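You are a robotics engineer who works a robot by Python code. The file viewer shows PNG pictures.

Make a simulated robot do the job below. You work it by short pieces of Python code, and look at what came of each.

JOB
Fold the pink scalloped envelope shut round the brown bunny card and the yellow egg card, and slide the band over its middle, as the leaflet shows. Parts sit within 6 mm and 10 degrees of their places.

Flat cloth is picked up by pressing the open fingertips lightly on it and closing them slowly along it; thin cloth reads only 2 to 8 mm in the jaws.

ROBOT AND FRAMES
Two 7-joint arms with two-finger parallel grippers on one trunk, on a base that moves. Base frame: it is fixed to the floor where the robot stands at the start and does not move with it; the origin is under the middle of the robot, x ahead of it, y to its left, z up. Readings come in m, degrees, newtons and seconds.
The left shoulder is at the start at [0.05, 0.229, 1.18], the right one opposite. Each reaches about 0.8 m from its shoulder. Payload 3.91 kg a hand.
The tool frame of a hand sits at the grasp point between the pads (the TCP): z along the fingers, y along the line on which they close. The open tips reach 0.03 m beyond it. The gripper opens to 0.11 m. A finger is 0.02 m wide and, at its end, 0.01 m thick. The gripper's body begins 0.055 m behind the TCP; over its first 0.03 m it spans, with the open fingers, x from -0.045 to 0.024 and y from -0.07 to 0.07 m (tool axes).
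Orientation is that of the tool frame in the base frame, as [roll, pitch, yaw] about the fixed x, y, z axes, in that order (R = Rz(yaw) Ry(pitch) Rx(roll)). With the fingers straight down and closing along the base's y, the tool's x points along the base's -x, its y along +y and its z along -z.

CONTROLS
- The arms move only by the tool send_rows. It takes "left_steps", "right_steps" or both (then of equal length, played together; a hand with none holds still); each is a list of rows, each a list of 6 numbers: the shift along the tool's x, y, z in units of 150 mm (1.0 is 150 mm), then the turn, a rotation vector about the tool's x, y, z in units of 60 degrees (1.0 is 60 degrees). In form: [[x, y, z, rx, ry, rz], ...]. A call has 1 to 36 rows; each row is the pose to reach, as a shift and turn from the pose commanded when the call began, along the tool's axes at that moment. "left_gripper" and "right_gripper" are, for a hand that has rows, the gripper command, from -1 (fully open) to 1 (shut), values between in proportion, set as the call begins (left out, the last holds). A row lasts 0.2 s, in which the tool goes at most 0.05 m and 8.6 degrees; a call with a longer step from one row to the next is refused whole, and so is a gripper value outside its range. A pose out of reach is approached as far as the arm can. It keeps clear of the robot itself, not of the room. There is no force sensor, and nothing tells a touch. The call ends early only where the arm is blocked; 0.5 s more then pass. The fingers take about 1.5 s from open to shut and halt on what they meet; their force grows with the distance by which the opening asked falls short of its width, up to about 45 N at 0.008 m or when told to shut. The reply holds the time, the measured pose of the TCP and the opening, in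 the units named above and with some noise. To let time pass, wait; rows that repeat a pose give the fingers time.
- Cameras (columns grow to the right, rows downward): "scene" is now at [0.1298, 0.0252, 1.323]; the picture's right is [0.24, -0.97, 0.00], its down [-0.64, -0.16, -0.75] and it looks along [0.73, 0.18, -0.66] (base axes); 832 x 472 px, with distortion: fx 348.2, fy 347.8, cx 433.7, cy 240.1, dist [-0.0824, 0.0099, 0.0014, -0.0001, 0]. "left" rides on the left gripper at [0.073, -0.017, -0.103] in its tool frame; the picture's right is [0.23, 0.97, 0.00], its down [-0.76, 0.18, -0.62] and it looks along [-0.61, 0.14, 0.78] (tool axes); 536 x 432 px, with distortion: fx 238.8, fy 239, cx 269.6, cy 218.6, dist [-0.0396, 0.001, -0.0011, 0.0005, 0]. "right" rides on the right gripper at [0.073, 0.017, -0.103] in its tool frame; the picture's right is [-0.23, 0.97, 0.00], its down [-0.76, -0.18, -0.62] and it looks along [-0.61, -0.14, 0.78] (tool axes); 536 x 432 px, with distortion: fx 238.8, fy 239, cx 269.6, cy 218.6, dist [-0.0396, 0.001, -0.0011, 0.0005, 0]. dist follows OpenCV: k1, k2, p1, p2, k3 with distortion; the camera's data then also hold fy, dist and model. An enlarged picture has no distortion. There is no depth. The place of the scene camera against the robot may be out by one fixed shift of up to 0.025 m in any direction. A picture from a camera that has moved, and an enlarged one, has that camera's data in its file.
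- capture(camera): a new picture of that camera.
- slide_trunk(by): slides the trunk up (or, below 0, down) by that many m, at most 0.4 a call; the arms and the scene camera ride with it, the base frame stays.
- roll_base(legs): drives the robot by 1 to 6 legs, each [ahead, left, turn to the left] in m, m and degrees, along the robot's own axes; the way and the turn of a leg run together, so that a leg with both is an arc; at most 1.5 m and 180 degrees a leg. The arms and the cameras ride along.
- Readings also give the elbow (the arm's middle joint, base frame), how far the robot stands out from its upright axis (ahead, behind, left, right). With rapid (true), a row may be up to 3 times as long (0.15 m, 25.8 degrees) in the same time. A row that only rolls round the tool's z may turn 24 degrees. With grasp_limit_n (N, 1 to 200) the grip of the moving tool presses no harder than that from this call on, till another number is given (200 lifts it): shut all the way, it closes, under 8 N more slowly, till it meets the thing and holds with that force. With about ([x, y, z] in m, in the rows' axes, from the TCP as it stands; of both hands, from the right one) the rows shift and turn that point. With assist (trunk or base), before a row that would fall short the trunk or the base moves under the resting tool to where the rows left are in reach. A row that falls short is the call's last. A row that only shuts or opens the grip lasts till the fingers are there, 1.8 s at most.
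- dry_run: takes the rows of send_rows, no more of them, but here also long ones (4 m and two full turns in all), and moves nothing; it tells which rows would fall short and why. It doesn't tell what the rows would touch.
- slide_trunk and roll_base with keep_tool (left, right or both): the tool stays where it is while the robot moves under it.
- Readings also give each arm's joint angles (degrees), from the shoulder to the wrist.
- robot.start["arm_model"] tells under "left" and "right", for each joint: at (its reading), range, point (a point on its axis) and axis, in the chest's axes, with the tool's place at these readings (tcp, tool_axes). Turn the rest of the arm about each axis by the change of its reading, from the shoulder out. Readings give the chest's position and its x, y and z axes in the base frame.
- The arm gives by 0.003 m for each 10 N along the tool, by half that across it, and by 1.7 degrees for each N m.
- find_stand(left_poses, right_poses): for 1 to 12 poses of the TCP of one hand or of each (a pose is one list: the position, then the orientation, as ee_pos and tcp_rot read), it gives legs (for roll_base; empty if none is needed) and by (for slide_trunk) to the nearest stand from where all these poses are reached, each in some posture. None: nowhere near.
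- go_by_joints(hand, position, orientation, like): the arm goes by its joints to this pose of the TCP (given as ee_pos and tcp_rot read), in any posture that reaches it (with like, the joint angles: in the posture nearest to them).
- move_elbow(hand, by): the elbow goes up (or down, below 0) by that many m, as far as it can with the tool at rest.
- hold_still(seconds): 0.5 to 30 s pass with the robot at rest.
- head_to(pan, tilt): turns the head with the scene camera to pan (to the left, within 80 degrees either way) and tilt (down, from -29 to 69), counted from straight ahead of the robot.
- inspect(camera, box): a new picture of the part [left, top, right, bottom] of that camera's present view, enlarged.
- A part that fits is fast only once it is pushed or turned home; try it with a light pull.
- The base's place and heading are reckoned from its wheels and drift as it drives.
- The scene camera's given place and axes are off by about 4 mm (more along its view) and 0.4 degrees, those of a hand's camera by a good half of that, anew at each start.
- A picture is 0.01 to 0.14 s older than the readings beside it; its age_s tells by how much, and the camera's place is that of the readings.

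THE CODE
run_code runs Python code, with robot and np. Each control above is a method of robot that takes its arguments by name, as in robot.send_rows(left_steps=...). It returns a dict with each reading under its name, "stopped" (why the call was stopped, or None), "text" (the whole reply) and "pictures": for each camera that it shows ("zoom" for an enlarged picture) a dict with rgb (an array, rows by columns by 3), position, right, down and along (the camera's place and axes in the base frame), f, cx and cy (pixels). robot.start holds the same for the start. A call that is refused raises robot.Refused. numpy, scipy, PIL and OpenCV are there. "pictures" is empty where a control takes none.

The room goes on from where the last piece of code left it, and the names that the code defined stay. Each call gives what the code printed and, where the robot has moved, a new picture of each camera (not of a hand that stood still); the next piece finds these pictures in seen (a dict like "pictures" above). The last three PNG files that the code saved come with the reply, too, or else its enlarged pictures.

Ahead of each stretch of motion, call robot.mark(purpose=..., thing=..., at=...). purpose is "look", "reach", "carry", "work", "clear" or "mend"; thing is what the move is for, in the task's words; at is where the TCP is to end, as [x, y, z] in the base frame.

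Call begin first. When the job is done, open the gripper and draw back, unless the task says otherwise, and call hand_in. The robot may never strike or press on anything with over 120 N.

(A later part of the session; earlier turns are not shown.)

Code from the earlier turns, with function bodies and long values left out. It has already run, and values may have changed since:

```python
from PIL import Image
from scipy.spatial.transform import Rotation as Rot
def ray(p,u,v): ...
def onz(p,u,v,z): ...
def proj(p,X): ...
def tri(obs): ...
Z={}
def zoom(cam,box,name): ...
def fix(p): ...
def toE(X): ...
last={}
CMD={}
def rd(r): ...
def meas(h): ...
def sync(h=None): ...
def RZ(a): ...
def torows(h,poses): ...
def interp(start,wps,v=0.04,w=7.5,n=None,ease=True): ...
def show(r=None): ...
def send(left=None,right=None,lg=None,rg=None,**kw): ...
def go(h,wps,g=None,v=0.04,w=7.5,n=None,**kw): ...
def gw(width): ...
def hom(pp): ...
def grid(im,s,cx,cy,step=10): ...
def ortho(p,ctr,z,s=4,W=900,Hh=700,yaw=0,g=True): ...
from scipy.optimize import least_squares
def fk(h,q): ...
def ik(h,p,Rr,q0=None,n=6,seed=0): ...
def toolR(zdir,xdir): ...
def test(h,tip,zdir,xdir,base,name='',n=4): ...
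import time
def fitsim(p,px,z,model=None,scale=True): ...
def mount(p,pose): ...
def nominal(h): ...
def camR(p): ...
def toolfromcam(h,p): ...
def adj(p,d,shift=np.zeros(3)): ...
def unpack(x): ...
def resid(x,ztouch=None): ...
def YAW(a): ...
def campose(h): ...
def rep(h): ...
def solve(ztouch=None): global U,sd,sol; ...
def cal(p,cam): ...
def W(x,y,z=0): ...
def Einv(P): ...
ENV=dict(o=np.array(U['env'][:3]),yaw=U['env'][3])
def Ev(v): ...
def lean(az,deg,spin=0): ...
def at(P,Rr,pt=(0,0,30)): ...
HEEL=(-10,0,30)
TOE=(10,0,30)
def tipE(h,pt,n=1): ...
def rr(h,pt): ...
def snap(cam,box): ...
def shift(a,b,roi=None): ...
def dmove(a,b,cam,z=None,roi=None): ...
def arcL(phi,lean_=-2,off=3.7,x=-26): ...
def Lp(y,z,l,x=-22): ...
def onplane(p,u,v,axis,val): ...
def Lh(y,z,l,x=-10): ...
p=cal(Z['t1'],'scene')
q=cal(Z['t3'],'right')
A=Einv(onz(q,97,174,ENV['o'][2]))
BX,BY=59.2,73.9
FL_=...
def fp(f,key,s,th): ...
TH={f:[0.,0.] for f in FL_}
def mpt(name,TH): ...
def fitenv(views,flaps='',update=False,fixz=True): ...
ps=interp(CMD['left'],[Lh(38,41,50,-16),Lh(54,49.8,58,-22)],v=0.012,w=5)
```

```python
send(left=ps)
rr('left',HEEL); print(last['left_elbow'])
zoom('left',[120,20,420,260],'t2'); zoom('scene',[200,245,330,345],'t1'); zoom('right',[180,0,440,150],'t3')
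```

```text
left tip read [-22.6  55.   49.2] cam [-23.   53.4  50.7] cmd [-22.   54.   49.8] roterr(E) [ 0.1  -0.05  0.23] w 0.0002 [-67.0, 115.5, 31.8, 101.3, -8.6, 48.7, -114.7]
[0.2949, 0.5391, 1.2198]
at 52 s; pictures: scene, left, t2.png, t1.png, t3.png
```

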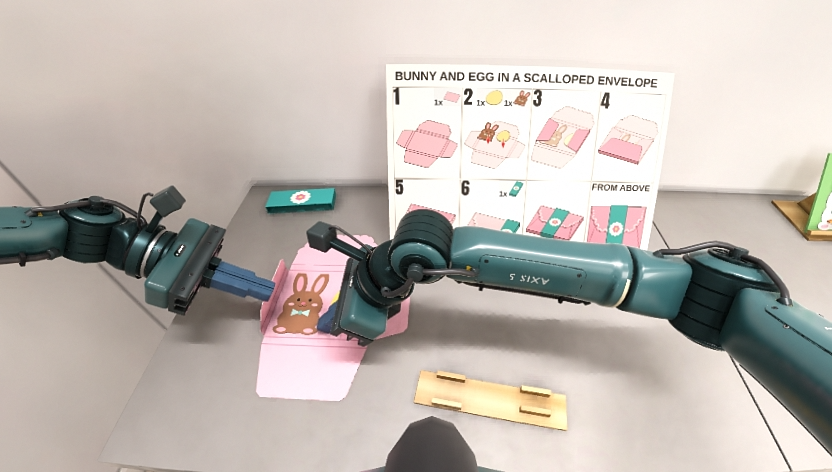

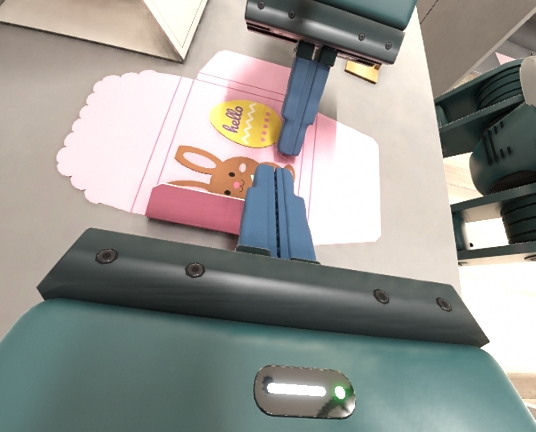

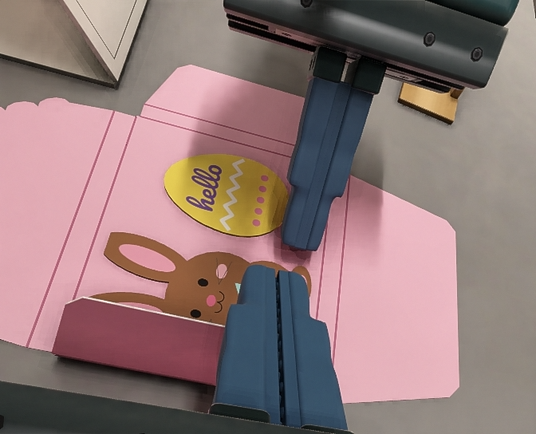

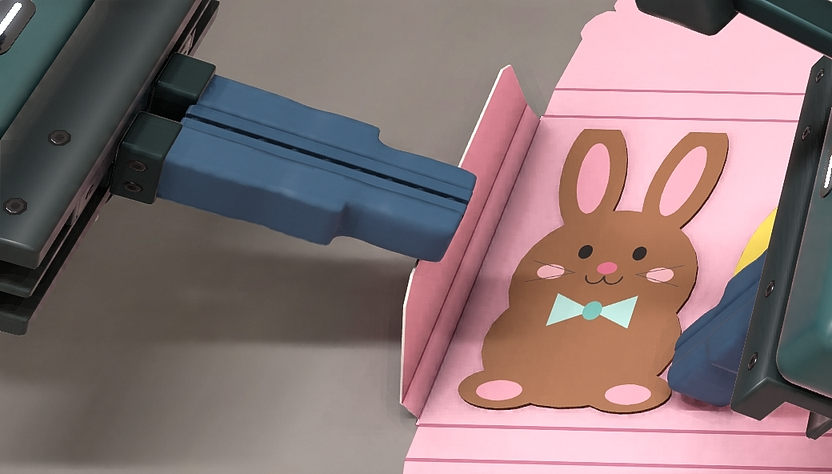

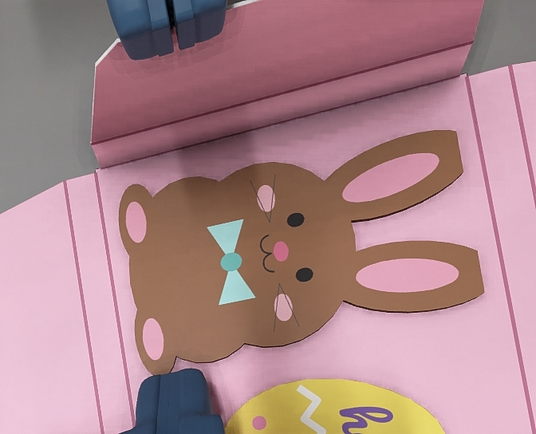

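```python
def handrel(p,h,px,flaps='',pts=(HEEL,TOE),rot=True):
    """tool points in the envelope's own frame, from that hand's picture alone"""
    q=cal(p,h); t,Rt=toolfromcam(h,p)
    def un(x):
        T={k:list(v) for k,v in TH.items()}
        for i,f in enumerate(flaps): T[f]=list(x[6+2*i:8+2*i])
        return T
    def f(x):
        T=un(x); Rr=Rot.from_rotvec(np.radians(x[3:6]))
        X=np.array([W(*(Rr.apply(mpt(k,T))+x[:3])) for k in px]); dist=np.linalg.norm(X-q['position'],axis=1)[:,None]
        return np.r_[((proj(q,X)-np.array(list(px.values())))*dist/q['f']/0.0004).ravel(),x[3:5]/0.25]
    s=least_squares(f,np.r_[np.zeros(6),[a for k in flaps for a in TH[k]]]); x=s.x; Rr=Rot.from_rotvec(np.radians(x[3:6])); T=un(x)
    out=[Rr.inv().apply(Einv(t+Rt.apply(np.array(pt)/1000.))-x[:3]) for pt in pts]
    print('env off',np.round(x[:6],2),'rms',round(float(np.sqrt(np.mean(s.fun**2))),2),{k:np.round(T[k],1) for k in flaps},'tool pts',np.round(out,1).tolist())
    return out,x
TH['L']=[84.6,20.1]
handrel(Z['t2'],'left',{'FR':(137,116),'FL':(50,352),'Fo-':(112,110),'Fo+':(27,347),'Ro+':(143,105),'R0+':(177,69),'R1+':(191,65),'N0-':(447,219),'N1-':(456,231),'N1+':(459,388),'N0+':(450,397),'No-':(350,176),'L1+':(80,298),'L0+':(66,305),'Lo+':(55,353)},'L')
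print(mpt('L1+',TH))
```

```text
env off [ 1.71 -4.84  1.98 -0.27  0.   -1.17] rms 2.2 {'L': array([75.3, 29.2])} tool pts [[-25.9, 57.5, 49.0], [-25.7, 46.8, 65.9]]
[39.4    64.4869 50.5068]
at 52 s; pictures: none, as the robot has not moved
```

```python
def hookL(ch,al,l,s=6.5,x=-24):
    a=np.radians(al); e=np.array([73.9+ch*np.cos(a),ch*np.sin(a)])-s*np.array([np.sin(np.radians(l)),np.cos(np.radians(l))])
    return Lh(e[0]-3.5,e[1]-0.3,l,x)
ps=interp(CMD['left'],[hookL(47.5,106,56),hookL(45,125,48),hookL(41.5,142,39),hookL(38.2,156,30)],v=0.007,w=3.5)
print(len(ps),robot.dry_run(left_steps=torows('left',ps))['text'])
send(left=ps)
rr('left',HEEL)
zoom('left',[120,20,420,260],'t2'); zoom('scene',[200,245,330,345],'t1'); zoom('right',[180,0,440,150],'t3')
```

```text
10 every row is in reach
left tip read [-25.4  33.9  10.1] cam [-26.3  33.4  10.2] cmd [-24.   32.3   9.6] roterr(E) [-0.    0.26 -0.01] w 0.0002 [-54.7, 141.0, 15.6, 111.9, -16.9, 24.6, -94.9]
at 54 s; pictures: scene, left, t2.png, t1.png, t3.png
```

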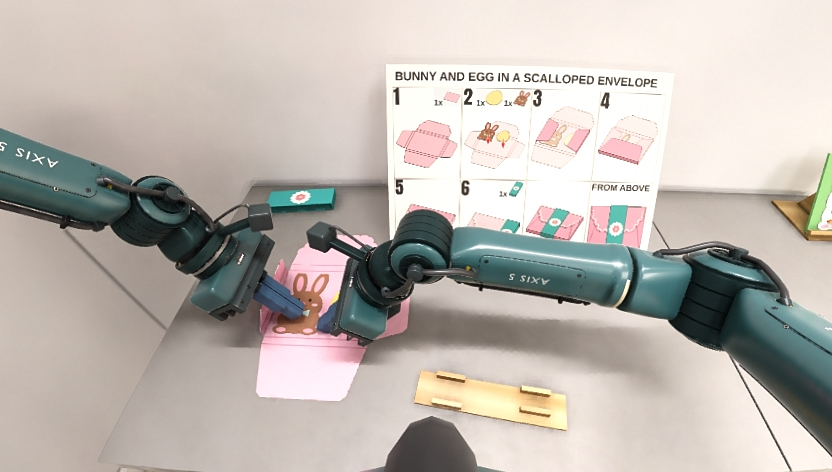

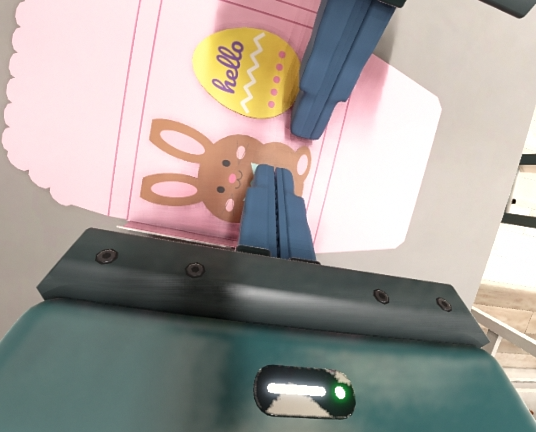

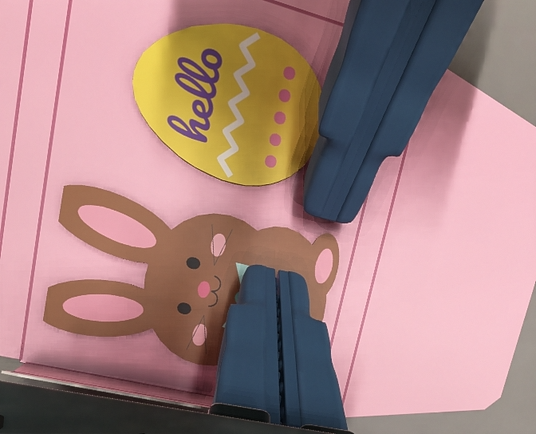

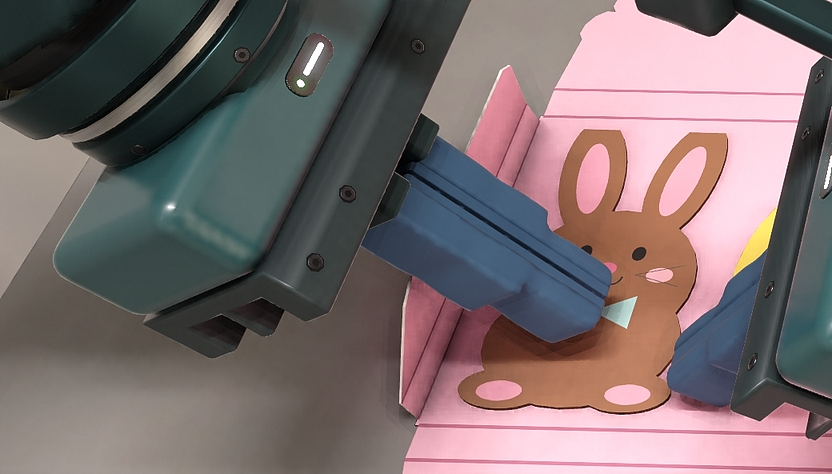

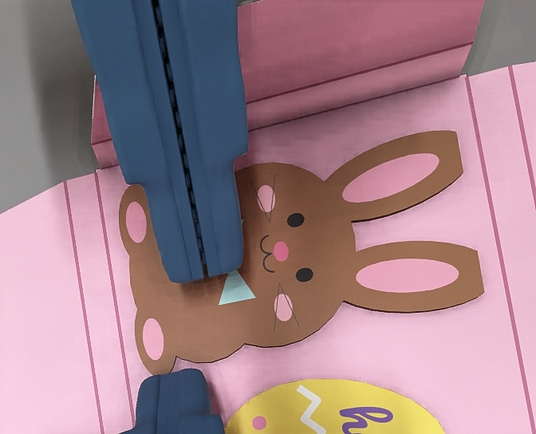

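```python
import math
def sim2(path,w,L,rest=(0,0),th0=None,mu=1.0,ty=33,floor=2.5,off=(0,0),K=0.25,step=0.4,trace=False,floor_from=5):
    """path: (u,z,lean) of the HEEL; u outward from the inner crease. returns final angles, rest angles"""
    ty=math.radians(ty); p=[math.radians(a) for a in rest]; th=[math.radians(a) for a in (th0 or rest)]
    P=np.array(path,float); d=np.r_[0,np.cumsum(np.hypot(np.hypot(*np.diff(P[:,:2],axis=0).T),np.diff(P[:,2])*0.3))]
    ss=np.arange(0,d[-1]+step,step); anch={}; tr=[]; fmax=0
    for s in ss:
        hu,hz,l=[float(np.interp(s,d,P[:,i])) for i in range(3)]; hu+=off[0]; hz+=off[1]; l=math.radians(l)
        ax=(math.sin(l),math.cos(l)); tx=(-math.cos(l),math.sin(l)); toe=(hu+20*tx[0],hz+20*tx[1])
        for it in range(40):
            a=th[0]; b=th[0]+th[1]; O=(w*math.cos(a),w*math.sin(a)); dr=(math.cos(b),math.sin(b)); nb=(math.sin(b),-math.cos(b)); Ed=(O[0]+L*dr[0],O[1]+L*dr[1])
            Q=[-max(-ty,min(ty,th[i]-p[i])) for i in range(2)]; H=[1.0,0.0,1.0]; new={}
            def con(key,pen,n,t,X,coord,sgn,link,m,Kc=K):
                nonlocal fmax
                N=Kc*pen; c0=anch.get(key,coord); T=sgn*Kc*(coord-c0); stick=abs(T)<=m*N
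                if not stick: T=math.copysign(m*N,T); c0=coord-sgn*T/Kc
                new[key]=c0; F=(N*n[0]+T*t[0],N*n[1]+T*t[1])
                r1=X; r2=(X[0]-O[0],X[1]-O[1]) if link==2 else (0,0)
                Q[0]+=r1[0]*F[1]-r1[1]*F[0]; Q[1]+=r2[0]*F[1]-r2[1]*F[0]
                for v,kk in((n,Kc),(t,Kc if stick else Kc*0.05)):
                    j0=r1[0]*v[1]-r1[1]*v[0]; j1=r2[0]*v[1]-r2[1]*v[0]; H[0]+=kk*j0*j0; H[1]+=kk*j0*j1; H[2]+=kk*j1*j1
                if it>5: fmax=max(fmax,N)
            for key,Vv in(('h',(hu,hz)),('t',toe)):
                rx,rz=Vv[0]-O[0],Vv[1]-O[1]; dd=rx*dr[0]+rz*dr[1]; pen=0.7-(rx*nb[0]+rz*nb[1])
                if -0.5<dd<L-0.3 and 0<pen<3: con(key,pen,(-nb[0],-nb[1]),dr,Vv,dd,1,2,mu)
                dw=(math.cos(a),math.sin(a)); nw=(math.sin(a),-math.cos(a)); dd=Vv[0]*dw[0]+Vv[1]*dw[1]; pen=0.7-(Vv[0]*nw[0]+Vv[1]*nw[1])
                if 0<dd<w-0.5 and 0<pen<3: con(key+'w',pen,(-nw[0],-nw[1]),dw,Vv,dd,1,1,mu)
            for key,X,link in(('e',Ed,2),('o',(O[0]+0.5*math.cos(a+th[1]/2-math.pi/2),O[1]+0.5*math.sin(a+th[1]/2-math.pi/2)),1)):
                rx,rz=X[0]-hu,X[1]-hz; ca=rx*ax[0]+rz*ax[1]; ct=rx*tx[0]+rz*tx[1]
                if ca>0 and 0<ct<20:
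                    m=min(ca,ct,20-ct)
                    if m<3:
                        if m==ca: con(key+'E',m,(-ax[0],-ax[1]),tx,X,ct,-1,link,mu)
                        elif m==ct: con(key+'H',m,(-tx[0],-tx[1]),ax,X,ca,-1,link,mu)
                        else: con(key+'T',m,tx,ax,X,ca,-1,link,mu)
            fl=floor if Ed[0]<-floor_from else 0
            if Ed[1]<fl: con('f',fl-Ed[1],(0,1),(1,0),Ed,Ed[0],-1,2,0.5)
            if a<0: Q[0]+=-a*200; H[0]+=200
            det=H[0]*H[2]-H[1]**2; d0=(H[2]*Q[0]-H[1]*Q[1])/det; d1=(H[0]*Q[1]-H[1]*Q[0])/det
            sc=min(1,0.6/(abs(d0)*(w+L)+abs(d1)*L+1e-9))*0.8; th[0]+=d0*sc; th[1]+=d1*sc
            if abs(d0)+abs(d1)<2e-4 and it>2: break
        anch=new
        for i in range(2): p[i]=min(max(p[i],th[i]-ty),th[i]+ty)
        if trace: tr.append((hu,hz,math.degrees(l),*np.degrees(th),*np.degrees(p),''.join(new)))
    return (np.degrees(th),np.degrees(p),fmax,tr)
def toe2heel(u,z,l): return (u+20*math.cos(math.radians(l)),z-20*math.sin(math.radians(l)),l)
# replay of what was done on the left flap (u = reading ey - 71.4)
done=[toe2heel(46.1,18,14),toe2heel(36.6,20,18),toe2heel(13.2,20.5,22),toe2heel(-1.4,28,26),toe2heel(-16.4,30,30),toe2heel(-28.4,29,30),toe2heel(-34.4,24,30)]
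t0=time.time()
for mu in(0.7,1.0,1.3):
    print(mu,sim2(done[:3],10.8,41.1,th0=(0,29),mu=mu)[:3],sim2(done,10.8,41.1,th0=(0,29),mu=mu)[:3])
print(time.time()-t0)
```

```text
0.7 (array([46.5141, 21.4261]), array([13.5141,  0.    ]), 0.10134678560493704) (array([133.7467,  16.4996]), array([100.7467,   0.    ]), 0.10134678560493704)
1.0 (array([41.5239, 29.787 ]), array([8.5239, 4.2459]), 0.20955635129687167) (array([132.0767,  19.6663]), array([99.0767,  4.2459]), 0.20955635129687167)
1.3 (array([24.6979, 55.2773]), array([ 0.    , 22.2773]), 0.5115348405747975) (array([120.521 ,  40.2301]), array([87.521 , 23.8417]), 0.5115348405747975)
0.09911990165710449
at 54 s; pictures: none, as the robot has not moved
```

```python
import os; print(os.cpu_count())
SC=[(1.2,33,(0,0)),(1.1,33,(0,0)),(1.3,33,(0,0)),(1.2,33,(1.5,0)),(1.2,33,(-1.5,0)),(1.2,33,(0,1)),(1.2,33,(0,-1))]
def ev(path,w,L,sc=SC,**kw):
    o=[sim2(path,w,L,mu=m,ty=t,off=f,**kw) for m,t,f in sc]
    return ' '.join('%d/%d'%tuple(np.round(x[1])) for x in o)+' | th %d/%d'%tuple(o[0][0])+' F %.1f'%max(x[2] for x in o)
pre=[(25,25,35),(0,22,35),(-14,17,35)]
for end in([(-14,14,35),(-2,11,35)],[(-14,14,35),(0,10,35)],[(-16,12,35),(-8,10,35),(0,9.5,35)],[(-20,11,35),(-8,9,35),(-3,9,35)],[(-22,10,35),(-12,8.5,35),(-6,8.5,35)],[(-22,13,35),(-10,10,35),(-4,9,35)],[(-22,13,35),(-10,9,35),(-2,8.5,35)],[(-22,15,35),(-10,11,35),(2,9,35)]):
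    print(end,ev(pre+end,10.8,41.1,rest=(85,20)))
```

```text
2
[(-14, 14, 35), (-2, 11, 35)] 85/81 85/80 84/82 79/82 85/80 85/73 85/88 | th 53/113 F 0.1
[(-14, 14, 35), (0, 10, 35)] 73/89 76/88 70/91 66/88 82/89 77/82 70/96 | th 40/122 F 0.1
[(-16, 12, 35), (-8, 10, 35), (0, 9.5, 35)] 71/93 75/92 68/94 63/93 81/92 75/86 69/100 | th 38/126 F 0.1
[(-20, 11, 35), (-8, 9, 35), (-3, 9, 35)] 90/93 93/92 87/94 80/96 99/89 91/86 90/100 | th 56/126 F 0.2
[(-22, 10, 35), (-12, 8.5, 35), (-6, 8.5, 35)] 100/90 100/90 100/90 97/93 103/87 101/82 90/100 | th 67/123 F 0.3
[(-22, 13, 35), (-10, 10, 35), (-4, 9, 35)] 96/91 95/90 93/92 87/94 96/88 93/85 91/98 | th 62/123 F 0.1
[(-22, 13, 35), (-10, 9, 35), (-2, 8.5, 35)] 83/98 86/98 80/99 73/100 93/95 84/92 84/105 | th 49/131 F 0.2
[(-22, 15, 35), (-10, 11, 35), (2, 9, 35)] 59/95 62/94 55/96 54/93 67/96 63/88 55/102 | th 25/127 F 0.1
at 54 s; pictures: none, as the robot has not moved
```

```python
path=[(-37.5,10,30),(-26,36,33),(-12,56,35),(2,52,35),(15,34,35),(0,22,35),(-19,15,35),(-12,11.5,35),(-3,10.5,35)]
print(ev(path,10.8,41.1,rest=(85,20)))
# u -> commanded ey: crease at 71.4 in readings, readings run about 1.5 above the command; true z is reading + 0.5
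wps=[Lh(71.4+u-1.3,z-0.7,l,-22) for u,z,l in path[1:]]
ps=interp(CMD['left'],wps[:4],v=0.016,w=5,ease=False); ps+=interp(wps[3],wps[4:6],v=0.011,ease=False)+interp(wps[5],wps[6:],v=0.0045,ease=False)
print(len(ps),robot.dry_run(left_steps=torows('left',ps))['text'])
send(left=ps)
rr('left',HEEL)
zoom('left',[120,20,420,260],'t2'); zoom('scene',[200,245,330,345],'t1'); zoom('right',[180,0,440,150],'t3')
```

```text
90/83 89/82 88/84 83/85 90/81 87/76 90/90 | th 57/116 F 0.1
14 every row is in reach
left tip read [-23.7  67.2   7.6] cam [-21.9  66.6   9.7] cmd [-22.   67.1   9.8] roterr(E) [-0.1  -0.16  0.26] w 0.0002 [-56.3, 130.4, 16.8, 107.6, -18.8, 32.0, -101.3]
at 57 s; pictures: scene, left, t2.png, t1.png, t3.png
```

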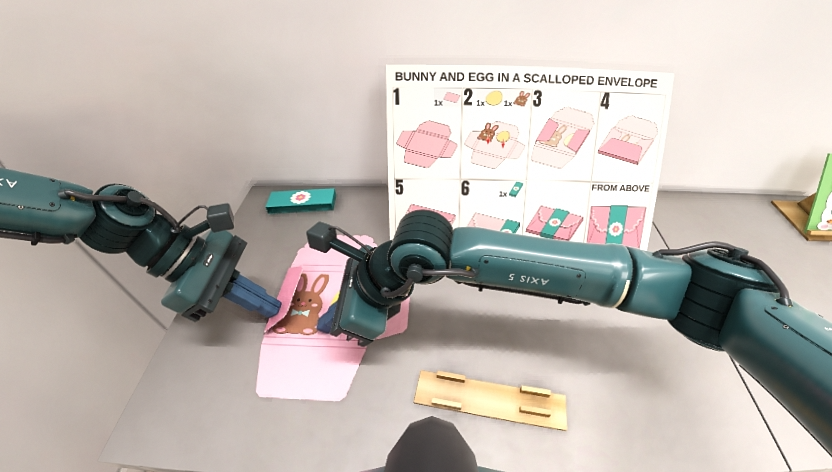

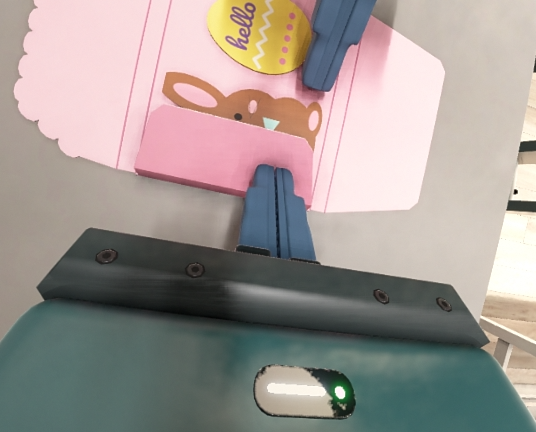

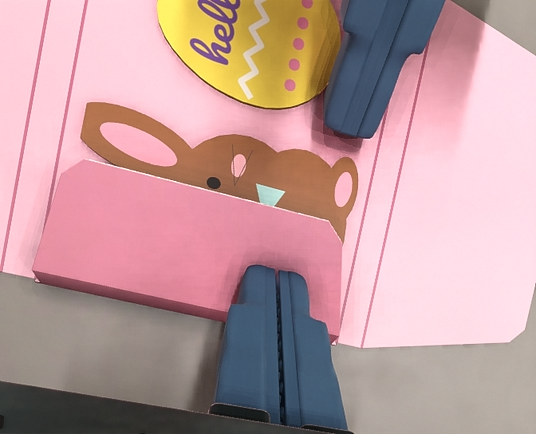

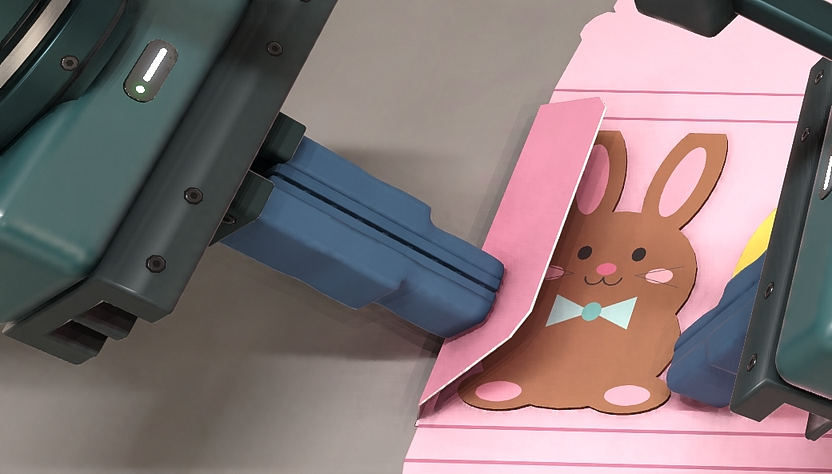

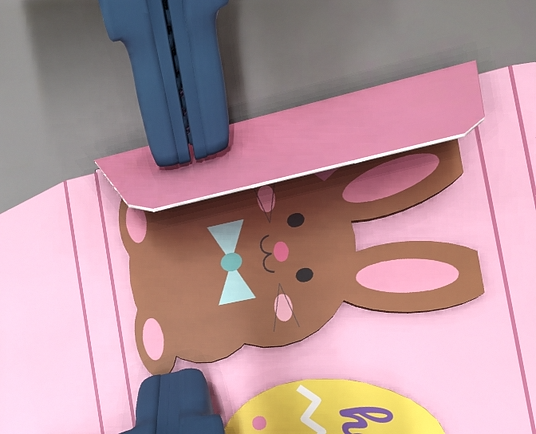

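```python
TH['L']=[112,33]
fitenv([(Z['t1'],'scene',{'NL':(416.5,425),'No+':(408,459),'Fo+':(556,89),'Lo-':(421,405),'L0-':(512,336),'L1-':(530,313),'L1+':(605,106),'L0+':(599,97),'Lo+':(541,105)}),
        (Z['t3'],'right',{'NL':(97,174),'No+':(64,180),'Fo+':(511,64),'Lo-':(94,160),'L0-':(130,205),'L1-':(152,208),'Lo+':(476,61),'L0+':(484,117),'L1+':(465,132)})],'L')
handrel(Z['t2'],'left',{'FL':(37,283),'Fo+':(4,272),'NL':(334,345),'No+':(362,347),'N0+':(509,343),'N1+':(526,328),'L1+':(86,160),'L0+':(60,175),'Lo+':(33,270),'L1-':(329,221),'L0-':(342,246),'Lo-':(338,336)},'L')
```

```text
shift [ 1.62 -1.   -0.65] cams [ 0.7  0.   1.1 -0.7 -0.  -0. ] rms 1.29 {'L': array([110.9,  36. ])} sd [1.  1.1]
env off [ 3.43 -3.08 -0.75 -0.12  0.61 -1.03] rms 1.58 {'L': array([106.,  42.])} tool pts [[-26.7, 69.2, 10.3], [-26.6, 52.8, 21.8]]
at 57 s; pictures: none, as the robot has not moved
```

```python
def hk(ch,al,l,s=6.5,w=None):
    a=np.radians(al); e=np.array([ch*np.cos(a),ch*np.sin(a)])-s*np.array([np.sin(np.radians(l)),np.cos(np.radians(l))]); return (e[0],e[1],l)
hookpath=[(-16.4,49.5,58),hk(47.5,106,56),hk(45,125,48),hk(41.5,142,39),hk(38.2,156,30)]
for mu in(0.5,0.7,0.8,0.9,1.0,1.2):
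    print(mu,'stroke',np.round(sim2(path,10.8,41.1,rest=(85,20),mu=mu,off=(-1.5,0))[:2],0).tolist(),
      'hook',[np.round(sim2(hookpath,10.8,41.1,rest=(85,20),mu=mu,off=o)[1]).tolist() for o in((0,0),(0,1),(-1,1.5))])
r=sim2(path,10.8,41.1,rest=(85,20),mu=1.0,trace=True)
for x in r[3][-110::6]: print(np.round(x[:7],1),x[7])
```

```text
0.5 stroke [[115.0, 30.0], [91.0, 20.0]] hook [[85.0, 79.0], [85.0, 76.0], [85.0, 70.0]]
0.7 stroke [[115.0, 31.0], [90.0, 20.0]] hook [[85.0, 79.0], [85.0, 76.0], [85.0, 70.0]]
0.8 stroke [[114.0, 31.0], [90.0, 20.0]] hook [[85.0, 79.0], [85.0, 76.0], [85.0, 70.0]]
0.9 stroke [[114.0, 31.0], [90.0, 20.0]] hook [[85.0, 79.0], [85.0, 76.0], [85.0, 70.0]]
1.0 stroke [[67.0, 112.0], [90.0, 79.0]] hook [[85.0, 79.0], [85.0, 76.0], [85.0, 70.0]]
1.2 stroke [[63.0, 114.0], [90.0, 81.0]] hook [[85.0, 79.0], [85.0, 76.0], [85.0, 70.0]]
[ 5.  26.  35.  90.1 24.3 85.  20. ] t
[ 3.2 24.5 35.  92.2 26.1 85.  20. ] t
[ 1.3 23.  35.  94.4 28.1 85.  20. ] t
[-0.7 21.7 35.  97.5 28.8 85.  20. ] t
[ -3.   20.9  35.  100.1  30.   85.   20. ] t
[ -5.2  20.1  35.  102.4  31.5  85.   20. ] t
[ -7.5  19.2  35.  104.5  33.   85.   20. ] t
[ -9.7  18.4  35.  106.5  34.5  85.   20. ] t
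[-12.   17.6  35.  108.4  35.9  85.   20. ] t
[-14.2  16.8  35.  114.3  33.4  85.   20. ] h
[-16.5  15.9  35.  117.9  35.7  85.   20. ] h
[-18.7  15.1  35.  121.7  36.4  88.7  20. ] h
[-17.1  14.1  35.  115.4  48.   89.2  20. ] h
[-15.   13.   35.  115.3  50.   89.2  20. ] h
[-12.8  11.9  35.  105.1  69.   89.2  36. ] h
[-10.5  11.3  35.   92.3  87.3  89.2  54.3] h
[ -8.1  11.1  35.   79.7 100.4  89.2  67.4] h
[ -5.8  10.8  35.   71.2 107.9  89.2  74.9] h
[ -3.4  10.5  35.   62.9 113.5  89.2  80.5] h
at 57 s; pictures: none, as the robot has not moved
```

```python
def pol(R,al,l): return (R*math.cos(math.radians(al)),R*math.sin(math.radians(al)),l)
SC2=[(m,33,o) for m in(0.55,0.8) for o in((0,0),(2,0),(-2,0),(0,1.5),(0,-1.5))]
st=[(-4.7,10.8,35)]
cands={
 'cap53':st+[(-25,19,50),pol(54,150,58),hk(46,148,52,5),hk(38.5,155,40,5)],
 'cap54b':st+[(-25,18,50),pol(54.5,153,58),hk(47,153,54,5),hk(38.5,156,42,5)],
 'cap54c':st+[(-25,18,45),pol(54.5,157,50),hk(47,157,48,5),hk(38.5,158,40,5)],
 'cap55d':st+[(-25,17,45),pol(55,160,52),hk(48,158,50,5),hk(38.5,157,42,5)],
 'direct':st+[(5,35,50),(0,58,58),hk(54,106,58),hk(45,110,58),hk(42,130,48),hk(38.5,154,35)],
}
for k,pth in cands.items(): print(k,ev(pth,10.8,41.1,sc=SC2,rest=(90,20),th0=(112,34)))
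```

```text
cap53 82/81 81/87 83/75 79/78 85/83 82/81 81/86 83/75 79/78 86/83 | th 48/114 F 0.3
cap54b 81/83 80/88 82/77 78/80 84/84 81/83 80/87 82/77 78/80 85/84 | th 47/115 F 0.3
cap54c 75/85 76/90 74/78 72/81 79/87 75/85 77/90 75/78 72/81 80/87 | th 42/118 F 0.3
cap55d 77/85 76/90 78/79 75/81 80/87 77/85 77/90 78/79 76/81 80/87 | th 43/117 F 0.3
direct 80/78 74/85 87/70 86/74 74/81 80/78 74/85 87/70 86/74 74/81 | th 56/110 F 0.3
at 57 s; pictures: none, as the robot has not moved
```

```python
def Lu(u,z,l,x=-22): return Lh(73.9+u-3,z-0.3,l,x)
ps=interp(CMD['left'],[Lu(-25,18,48),Lu(*pol(54.7,153,55))],v=0.009,w=4.5)
print(len(ps),robot.dry_run(left_steps=torows('left',ps))['text'])
send(left=ps)
rr('left',HEEL)
zoom('left',[120,20,420,260],'t2'); zoom('scene',[200,245,330,345],'t1'); zoom('right',[180,0,440,150],'t3')
```

```text
7 every row is in reach
left tip read [-22.3  24.2  23.6] cam [-22.5  22.2  24.9] cmd [-22.   22.2  24.5] roterr(E) [ 0.2   0.12 -0.02] w 0.0002 [-67.6, 125.4, 25.8, 102.9, 2.4, 40.1, -123.0]
at 59 s; pictures: scene, left, t2.png, t1.png, t3.png
```

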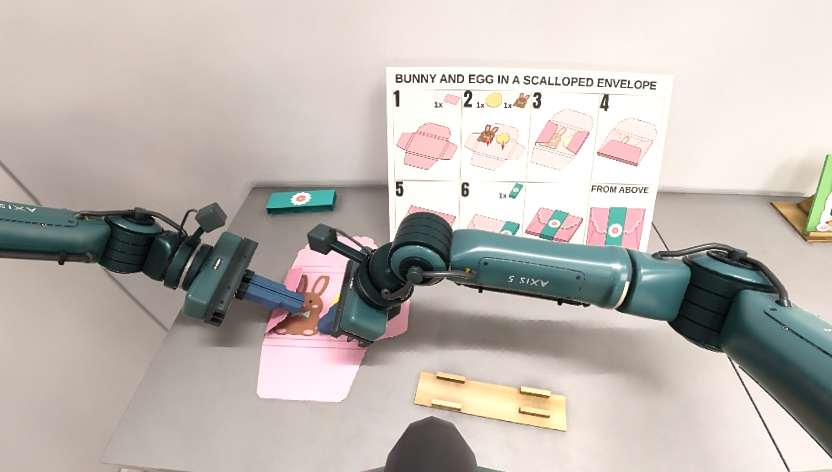

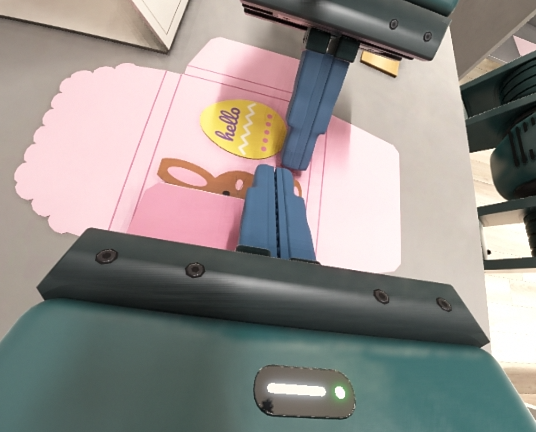

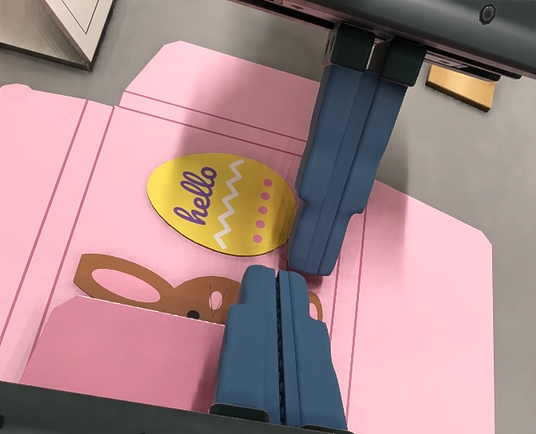

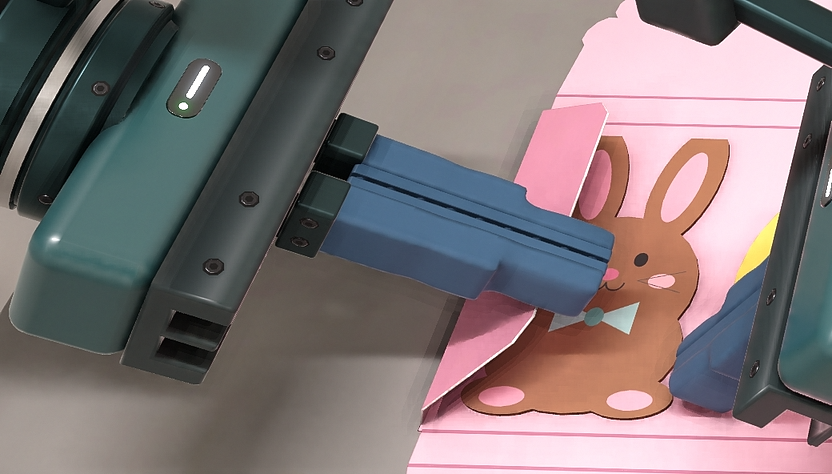

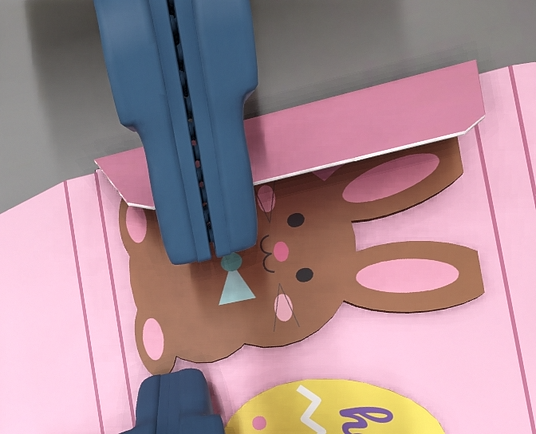

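```python
pth=[(-48.7,24.8,55),hk(44,143,52,13.3),hk(38.8,154,45,13.3)]
print(ev(pth,10.8,41.1,sc=SC2[:1]+SC2[5:6],rest=(92,20),th0=(110,36)))
ps=interp(CMD['left'],[Lu(u+0.5,z,l) for u,z,l in pth[1:]],v=0.004,w=2.5)
print(len(ps),robot.dry_run(left_steps=torows('left',ps))['text'])
send(left=ps)
rr('left',HEEL)
zoom('left',[120,20,420,260],'t2'); zoom('scene',[200,245,330,345],'t1'); zoom('right',[180,0,440,150],'t3')
```

```text
92/75 92/75 | th 60/108 F 0.1
6 every row is in reach
left tip read [-23.   27.8   8. ] cam [-23.1  27.9   7.3] cmd [-22.   27.1   7.3] roterr(E) [ 0.2  -0.21  0.26] w 0.0002 [-62.9, 131.6, 20.0, 106.1, -0.7, 32.1, -117.9]
at 61 s; pictures: scene, left, t2.png, t1.png, t3.png
```

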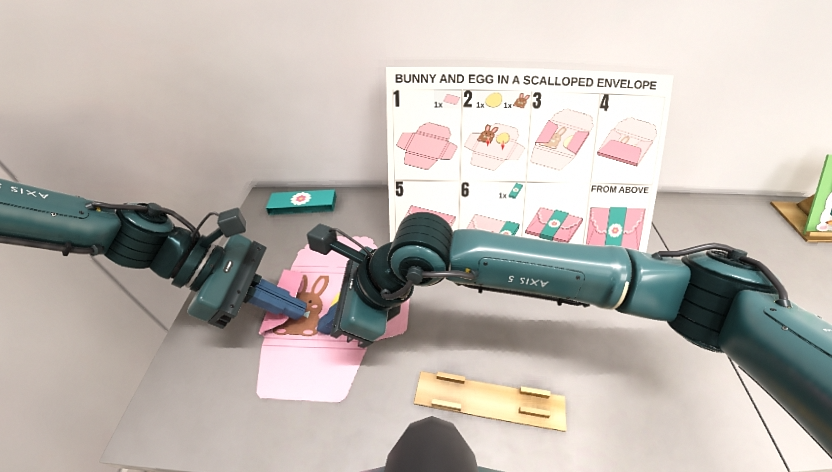

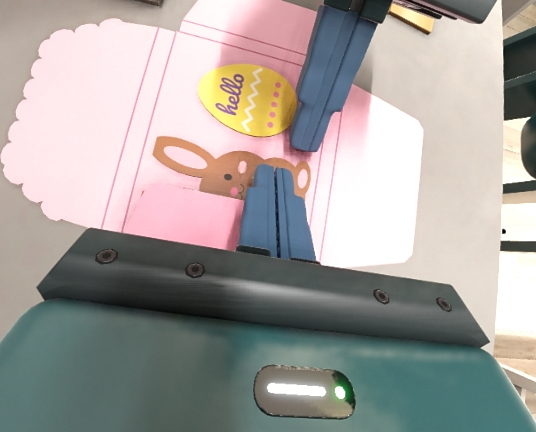

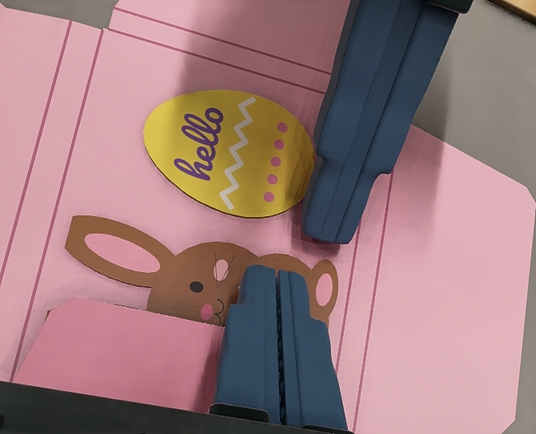

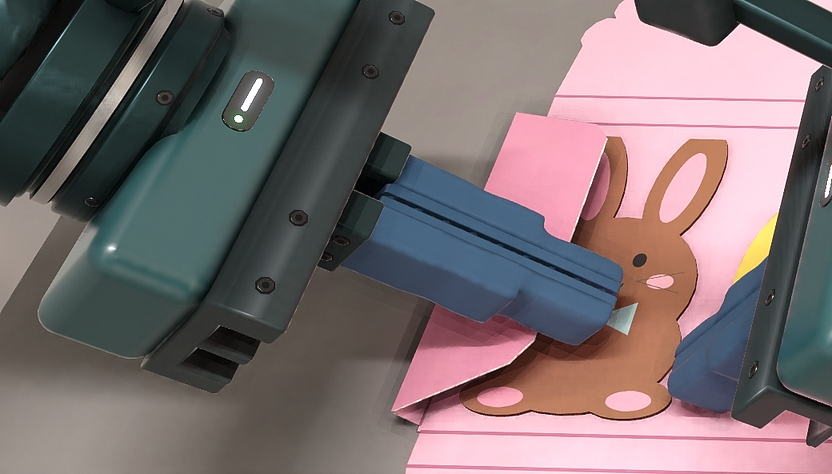

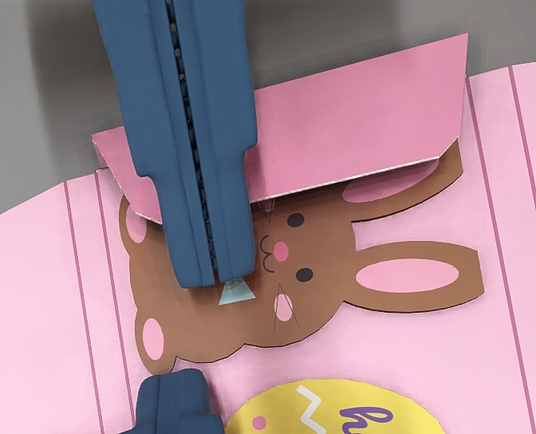

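```python
TH['L']=[55,112]
fitenv([(Z['t1'],'scene',{'NL':(418,431),'No+':(410,465),'Fo+':(556,96),'Lo-':(391,412),'L0-':(512,363),'L1+':(607,137),'L0+':(599,126),'Lo+':(517,113)}),
        (Z['t3'],'right',{'NL':(97,174),'No+':(64,180),'Fo+':(511,64),'Lo-':(92,135),'L0-':(137,214),'Lo+':(468,33),'L0+':(459,134),'L1+':(440,157)})],'L')
```

```text
shift [ 1.23 -1.21 -0.58] cams [ 1.   0.3  0.3 -1.  -0.3 -0.2] rms 1.21 {'L': array([ 55.7, 111.3])} sd [1.6 1.7]
at 61 s; pictures: none, as the robot has not moved
```

```python
ENV['o']=W(1.2,-1.2,0); ENV['yaw']+=-0.58
def Rt_(y,z,l,x=-14): return at((x,y,z),lean(90,l),TOE)
def Rh_(y,z,l,x=-14): return at((x,y,z),lean(90,l),HEEL)
robot.mark(purpose='reach',thing='right side flap of the envelope',at=list(Rt_(-131,-2,-2)[0]))
rp=interp(CMD['right'],[Rh_(-24,10,40,-43),Rh_(-80,22,22,-30),Rt_(-133,8,-2)],v=0.03,w=6.5)
lp=interp(CMD['left'],[Lh(26,17,46,-18)],v=0.005,ease=False); lp+=interp(lp[-1],[Lh(10,18,47,0),Lh(-11,7,47,0)],n=len(rp)-len(lp))
print(len(rp),len(lp),robot.dry_run(left_steps=torows('left',lp),right_steps=torows('right',rp))['text'])
send(left=lp,right=rp,lg=gw(0.084))
rr('left',HEEL); rr('right',TOE); print(last['right_elbow'])
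zoom('left',[100,60,440,260],'t2'); zoom('scene',[230,245,430,365],'t1'); zoom('right',[120,10,420,220],'t3')
```

```text
9 9 every row is in reach
left tip read [-0.1 -9.   7.1] cam [  0.1 -10.6   6.9] cmd [ -0. -11.   7.] roterr(E) [ 0.3  -0.07  0.2 ] w 0.0844 [-66.9, 139.5, 23.1, 101.8, 10.5, 32.2, -123.1]
right tip read [ -12.5 -136.5    8.1] cam [ -12.7 -135.6    7.3] cmd [ -14. -133.    8.] roterr(E) [0.1  0.2  0.02] w 0.0 [76.4, 11.0, -91.0, 92.7, -103.6, 89.0, -6.7]
[0.6284, -0.1758, 1.1114]
at 63 s; pictures: scene, right, left, t2.png, t1.png, t3.png
```

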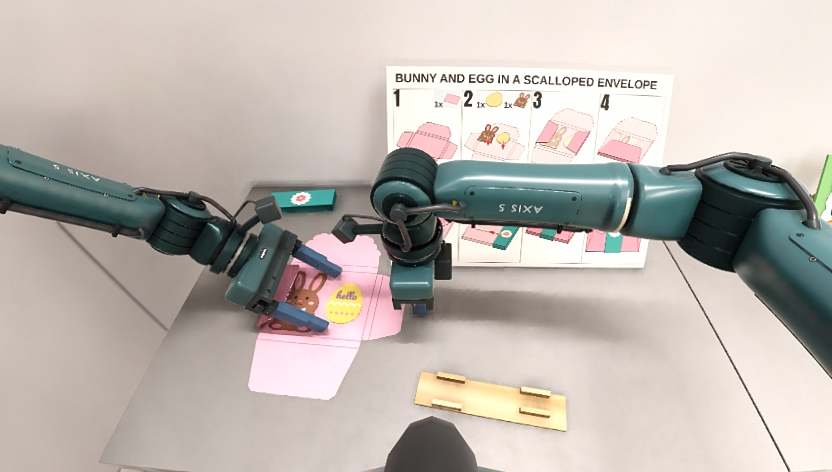

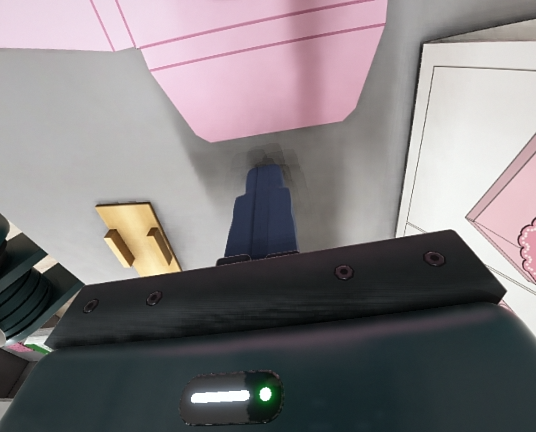

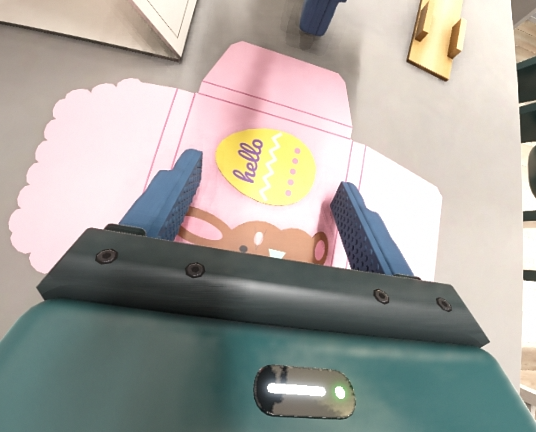

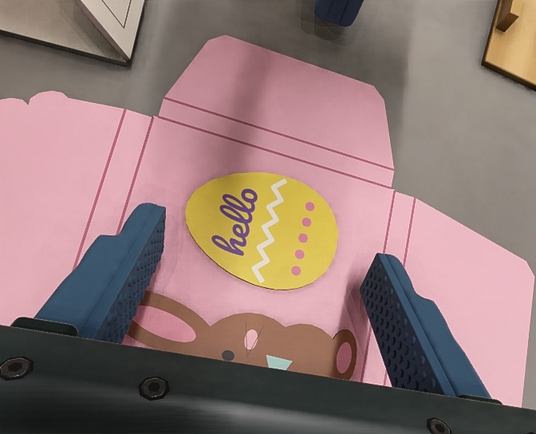

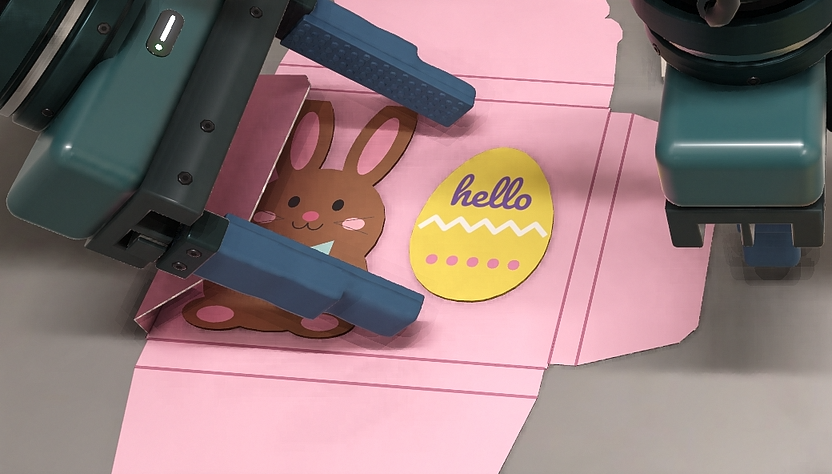

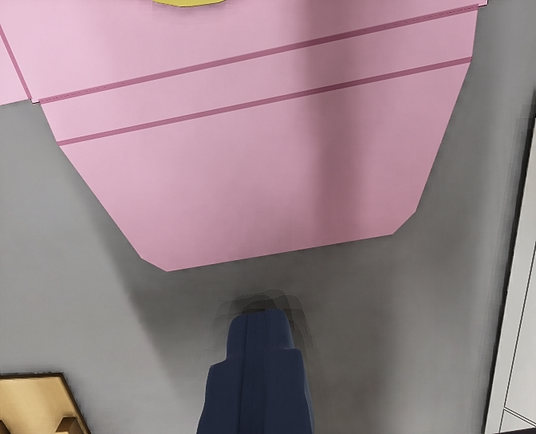

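```python
TH['L']=[65,90]
x=fitenv([(Z['t1'],'scene',{'NL':(147,339),'NR':(547,368),'FR':(610,108),'No+':(135,366),'No-':(537,397),'Fo-':(613,85),'Ro-':(577,365),'Ro+':(633,114),'R0-':(683,342),'R1-':(697,329),'Lo-':(135,320),'L0+':(308,76),'L1+':(309,84)}),
  (Z['t2'],'left',{'FR':(156,116),'NR':(394,189),'Ro+':(164,98),'Ro-':(393,170),'R0+':(209,39),'R1+':(226,35),'R1-':(375,85),'R0-':(384,100),'No-':(415,197),'Fo-':(125,108)}),
  (Z['t3'],'right',{'NR':(34,104),'Ro-':(58,144),'Ro+':(471,59),'R0-':(141,259),'R1-':(166,271),'R1+':(394,234),'R0+':(416,211)})],'L',update=True)
print(ENV)
handrel(Z['t3'],'right',{'NR':(34,104),'Ri+':(478,8),'Ro-':(58,144),'Ro+':(471,59),'R0-':(141,259),'R1-':(166,271),'R1+':(394,234),'R0+':(416,211)})
handrel(Z['t2'],'left',{'FR':(156,116),'NR':(394,189),'Ro+':(164,98),'Ro-':(393,170),'R0+':(209,39),'R1+':(226,35),'R1-':(375,85),'R0-':(384,100),'No-':(415,197),'Fo-':(125,108)},pts=((-10,47,30),(-10,-47,30)))
rr('left',HEEL); rr('right',TOE)
Image.fromarray(ortho(cal(Z['t1'],'scene'),ENV['o'],ENV['o'][2]+0.002,s=5,yaw=ENV['yaw'],W=900,Hh=700)).save('a1.png')
zoom('scene',[245,295,305,345],'t4')
```

```text
shift [ 4.22  4.9  -3.26] cams [ 1.7 -0.7 -1.2 -1.3  1.5 -0.  -0.4 -0.8  1. ] rms 1.23 {'L': array([80.1, 72.3])} sd [1.8 2.1]
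{'o': array([0.6067, 0.265 , 0.862 ]), 'yaw': np.float64(8.815207950544776)}
env off [ 0.51  0.6  -1.2   0.02  0.04  0.02] rms 1.22 {} tool pts [[-8.4, -161.8, 9.2], [-9.5, -141.8, 8.5]]
env off [ 1.78 -1.85 -0.75 -0.33  0.   -0.43] rms 1.17 {} tool pts [[-51.8, -17.1, 7.5], [42.0, -10.8, 7.8]]
left tip read [ -3.5 -14.1   7.1] cam [ -3.2 -15.8   6.9] cmd [ -3.3 -16.1   7. ] roterr(E) [ 0.3  -0.05  0.2 ] w 0.0844 [-66.9, 139.5, 23.1, 101.8, 10.5, 32.2, -123.1]
right tip read [  -8.7 -142.1    8.1] cam [  -8.9 -141.2    7.3] cmd [ -10.3 -138.7    8. ] roterr(E) [0.09 0.21 0.02] w 0.0 [76.4, 11.0, -91.0, 92.7, -103.6, 89.0, -6.7]
at 63 s; pictures: a1.png, t4.png
```

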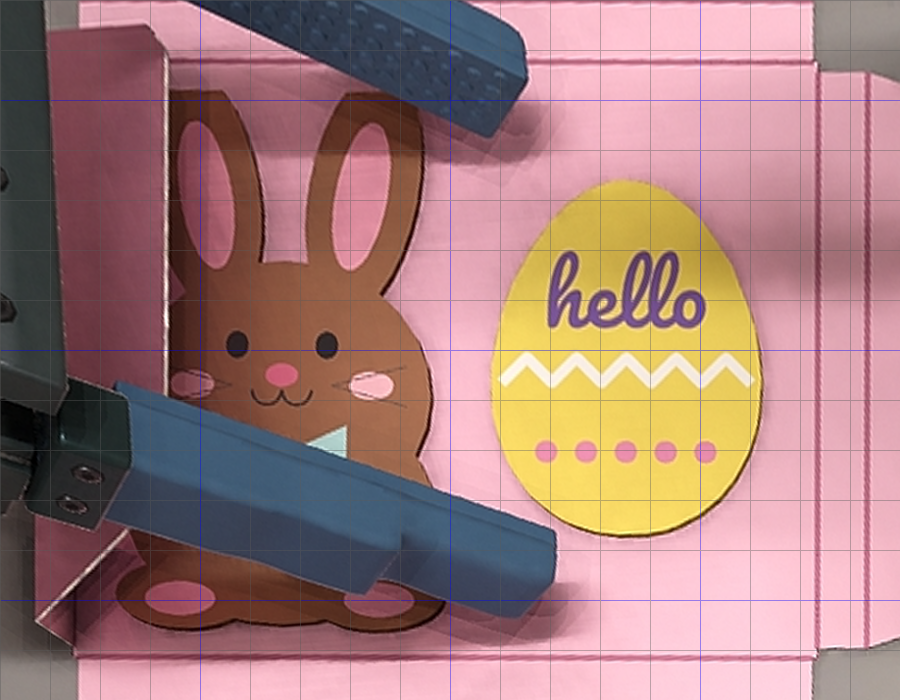

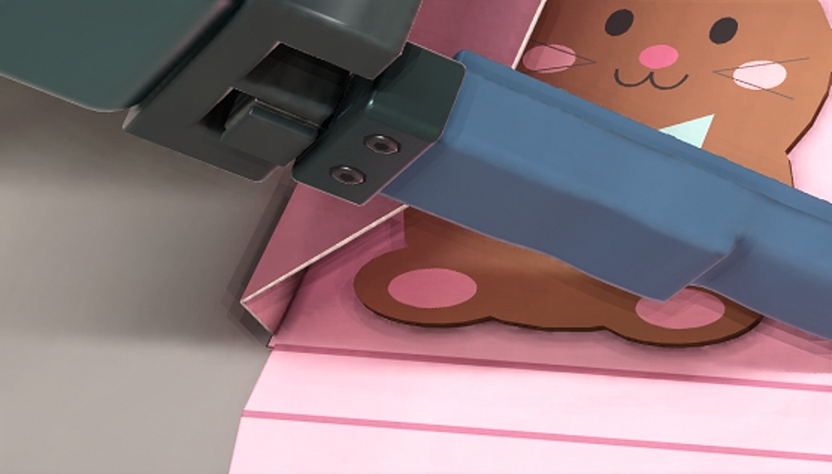

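```python
lp=interp(CMD['left'],[Lh(-13,3,47,1.5),Lh(-13,-4.5,47,1.5)],n=4,ease=False)
rp=[Rt_(-132,3,-2,-10),Rt_(-128.5,-1,-2,-10),Rt_(-127,-3,-2,-10),Rt_(-125,-3,-2,-10),Rt_(-123,-3,-2,-10),Rt_(-121.5,-3,-2,-10)]
send(left=lp,right=rp)
rr('left',HEEL); rr('right',TOE)
zoom('left',[100,20,440,260],'t2'); zoom('right',[230,140,300,190],'t3')
```

```text
left tip read [  1.5 -11.7  -2.1] cam [  1.6 -12.7  -0.8] cmd [  1.5 -13.   -4.5] roterr(E) [ 0.1  -0.07  0.26] w 0.0844 [-66.0, 146.5, 16.9, 98.2, 22.3, 37.8, -133.6]
right tip read [  -8.3 -125.7   -1.9] cam [  -9.4 -125.4   -1.9] cmd [ -10.  -121.5   -3. ] roterr(E) [ 0.   -0.1   0.19] w 0.0 [75.6, 8.0, -91.2, 89.6, -104.3, 88.7, -3.7]
at 64 s; pictures: scene, right, left, t2.png, t3.png
```

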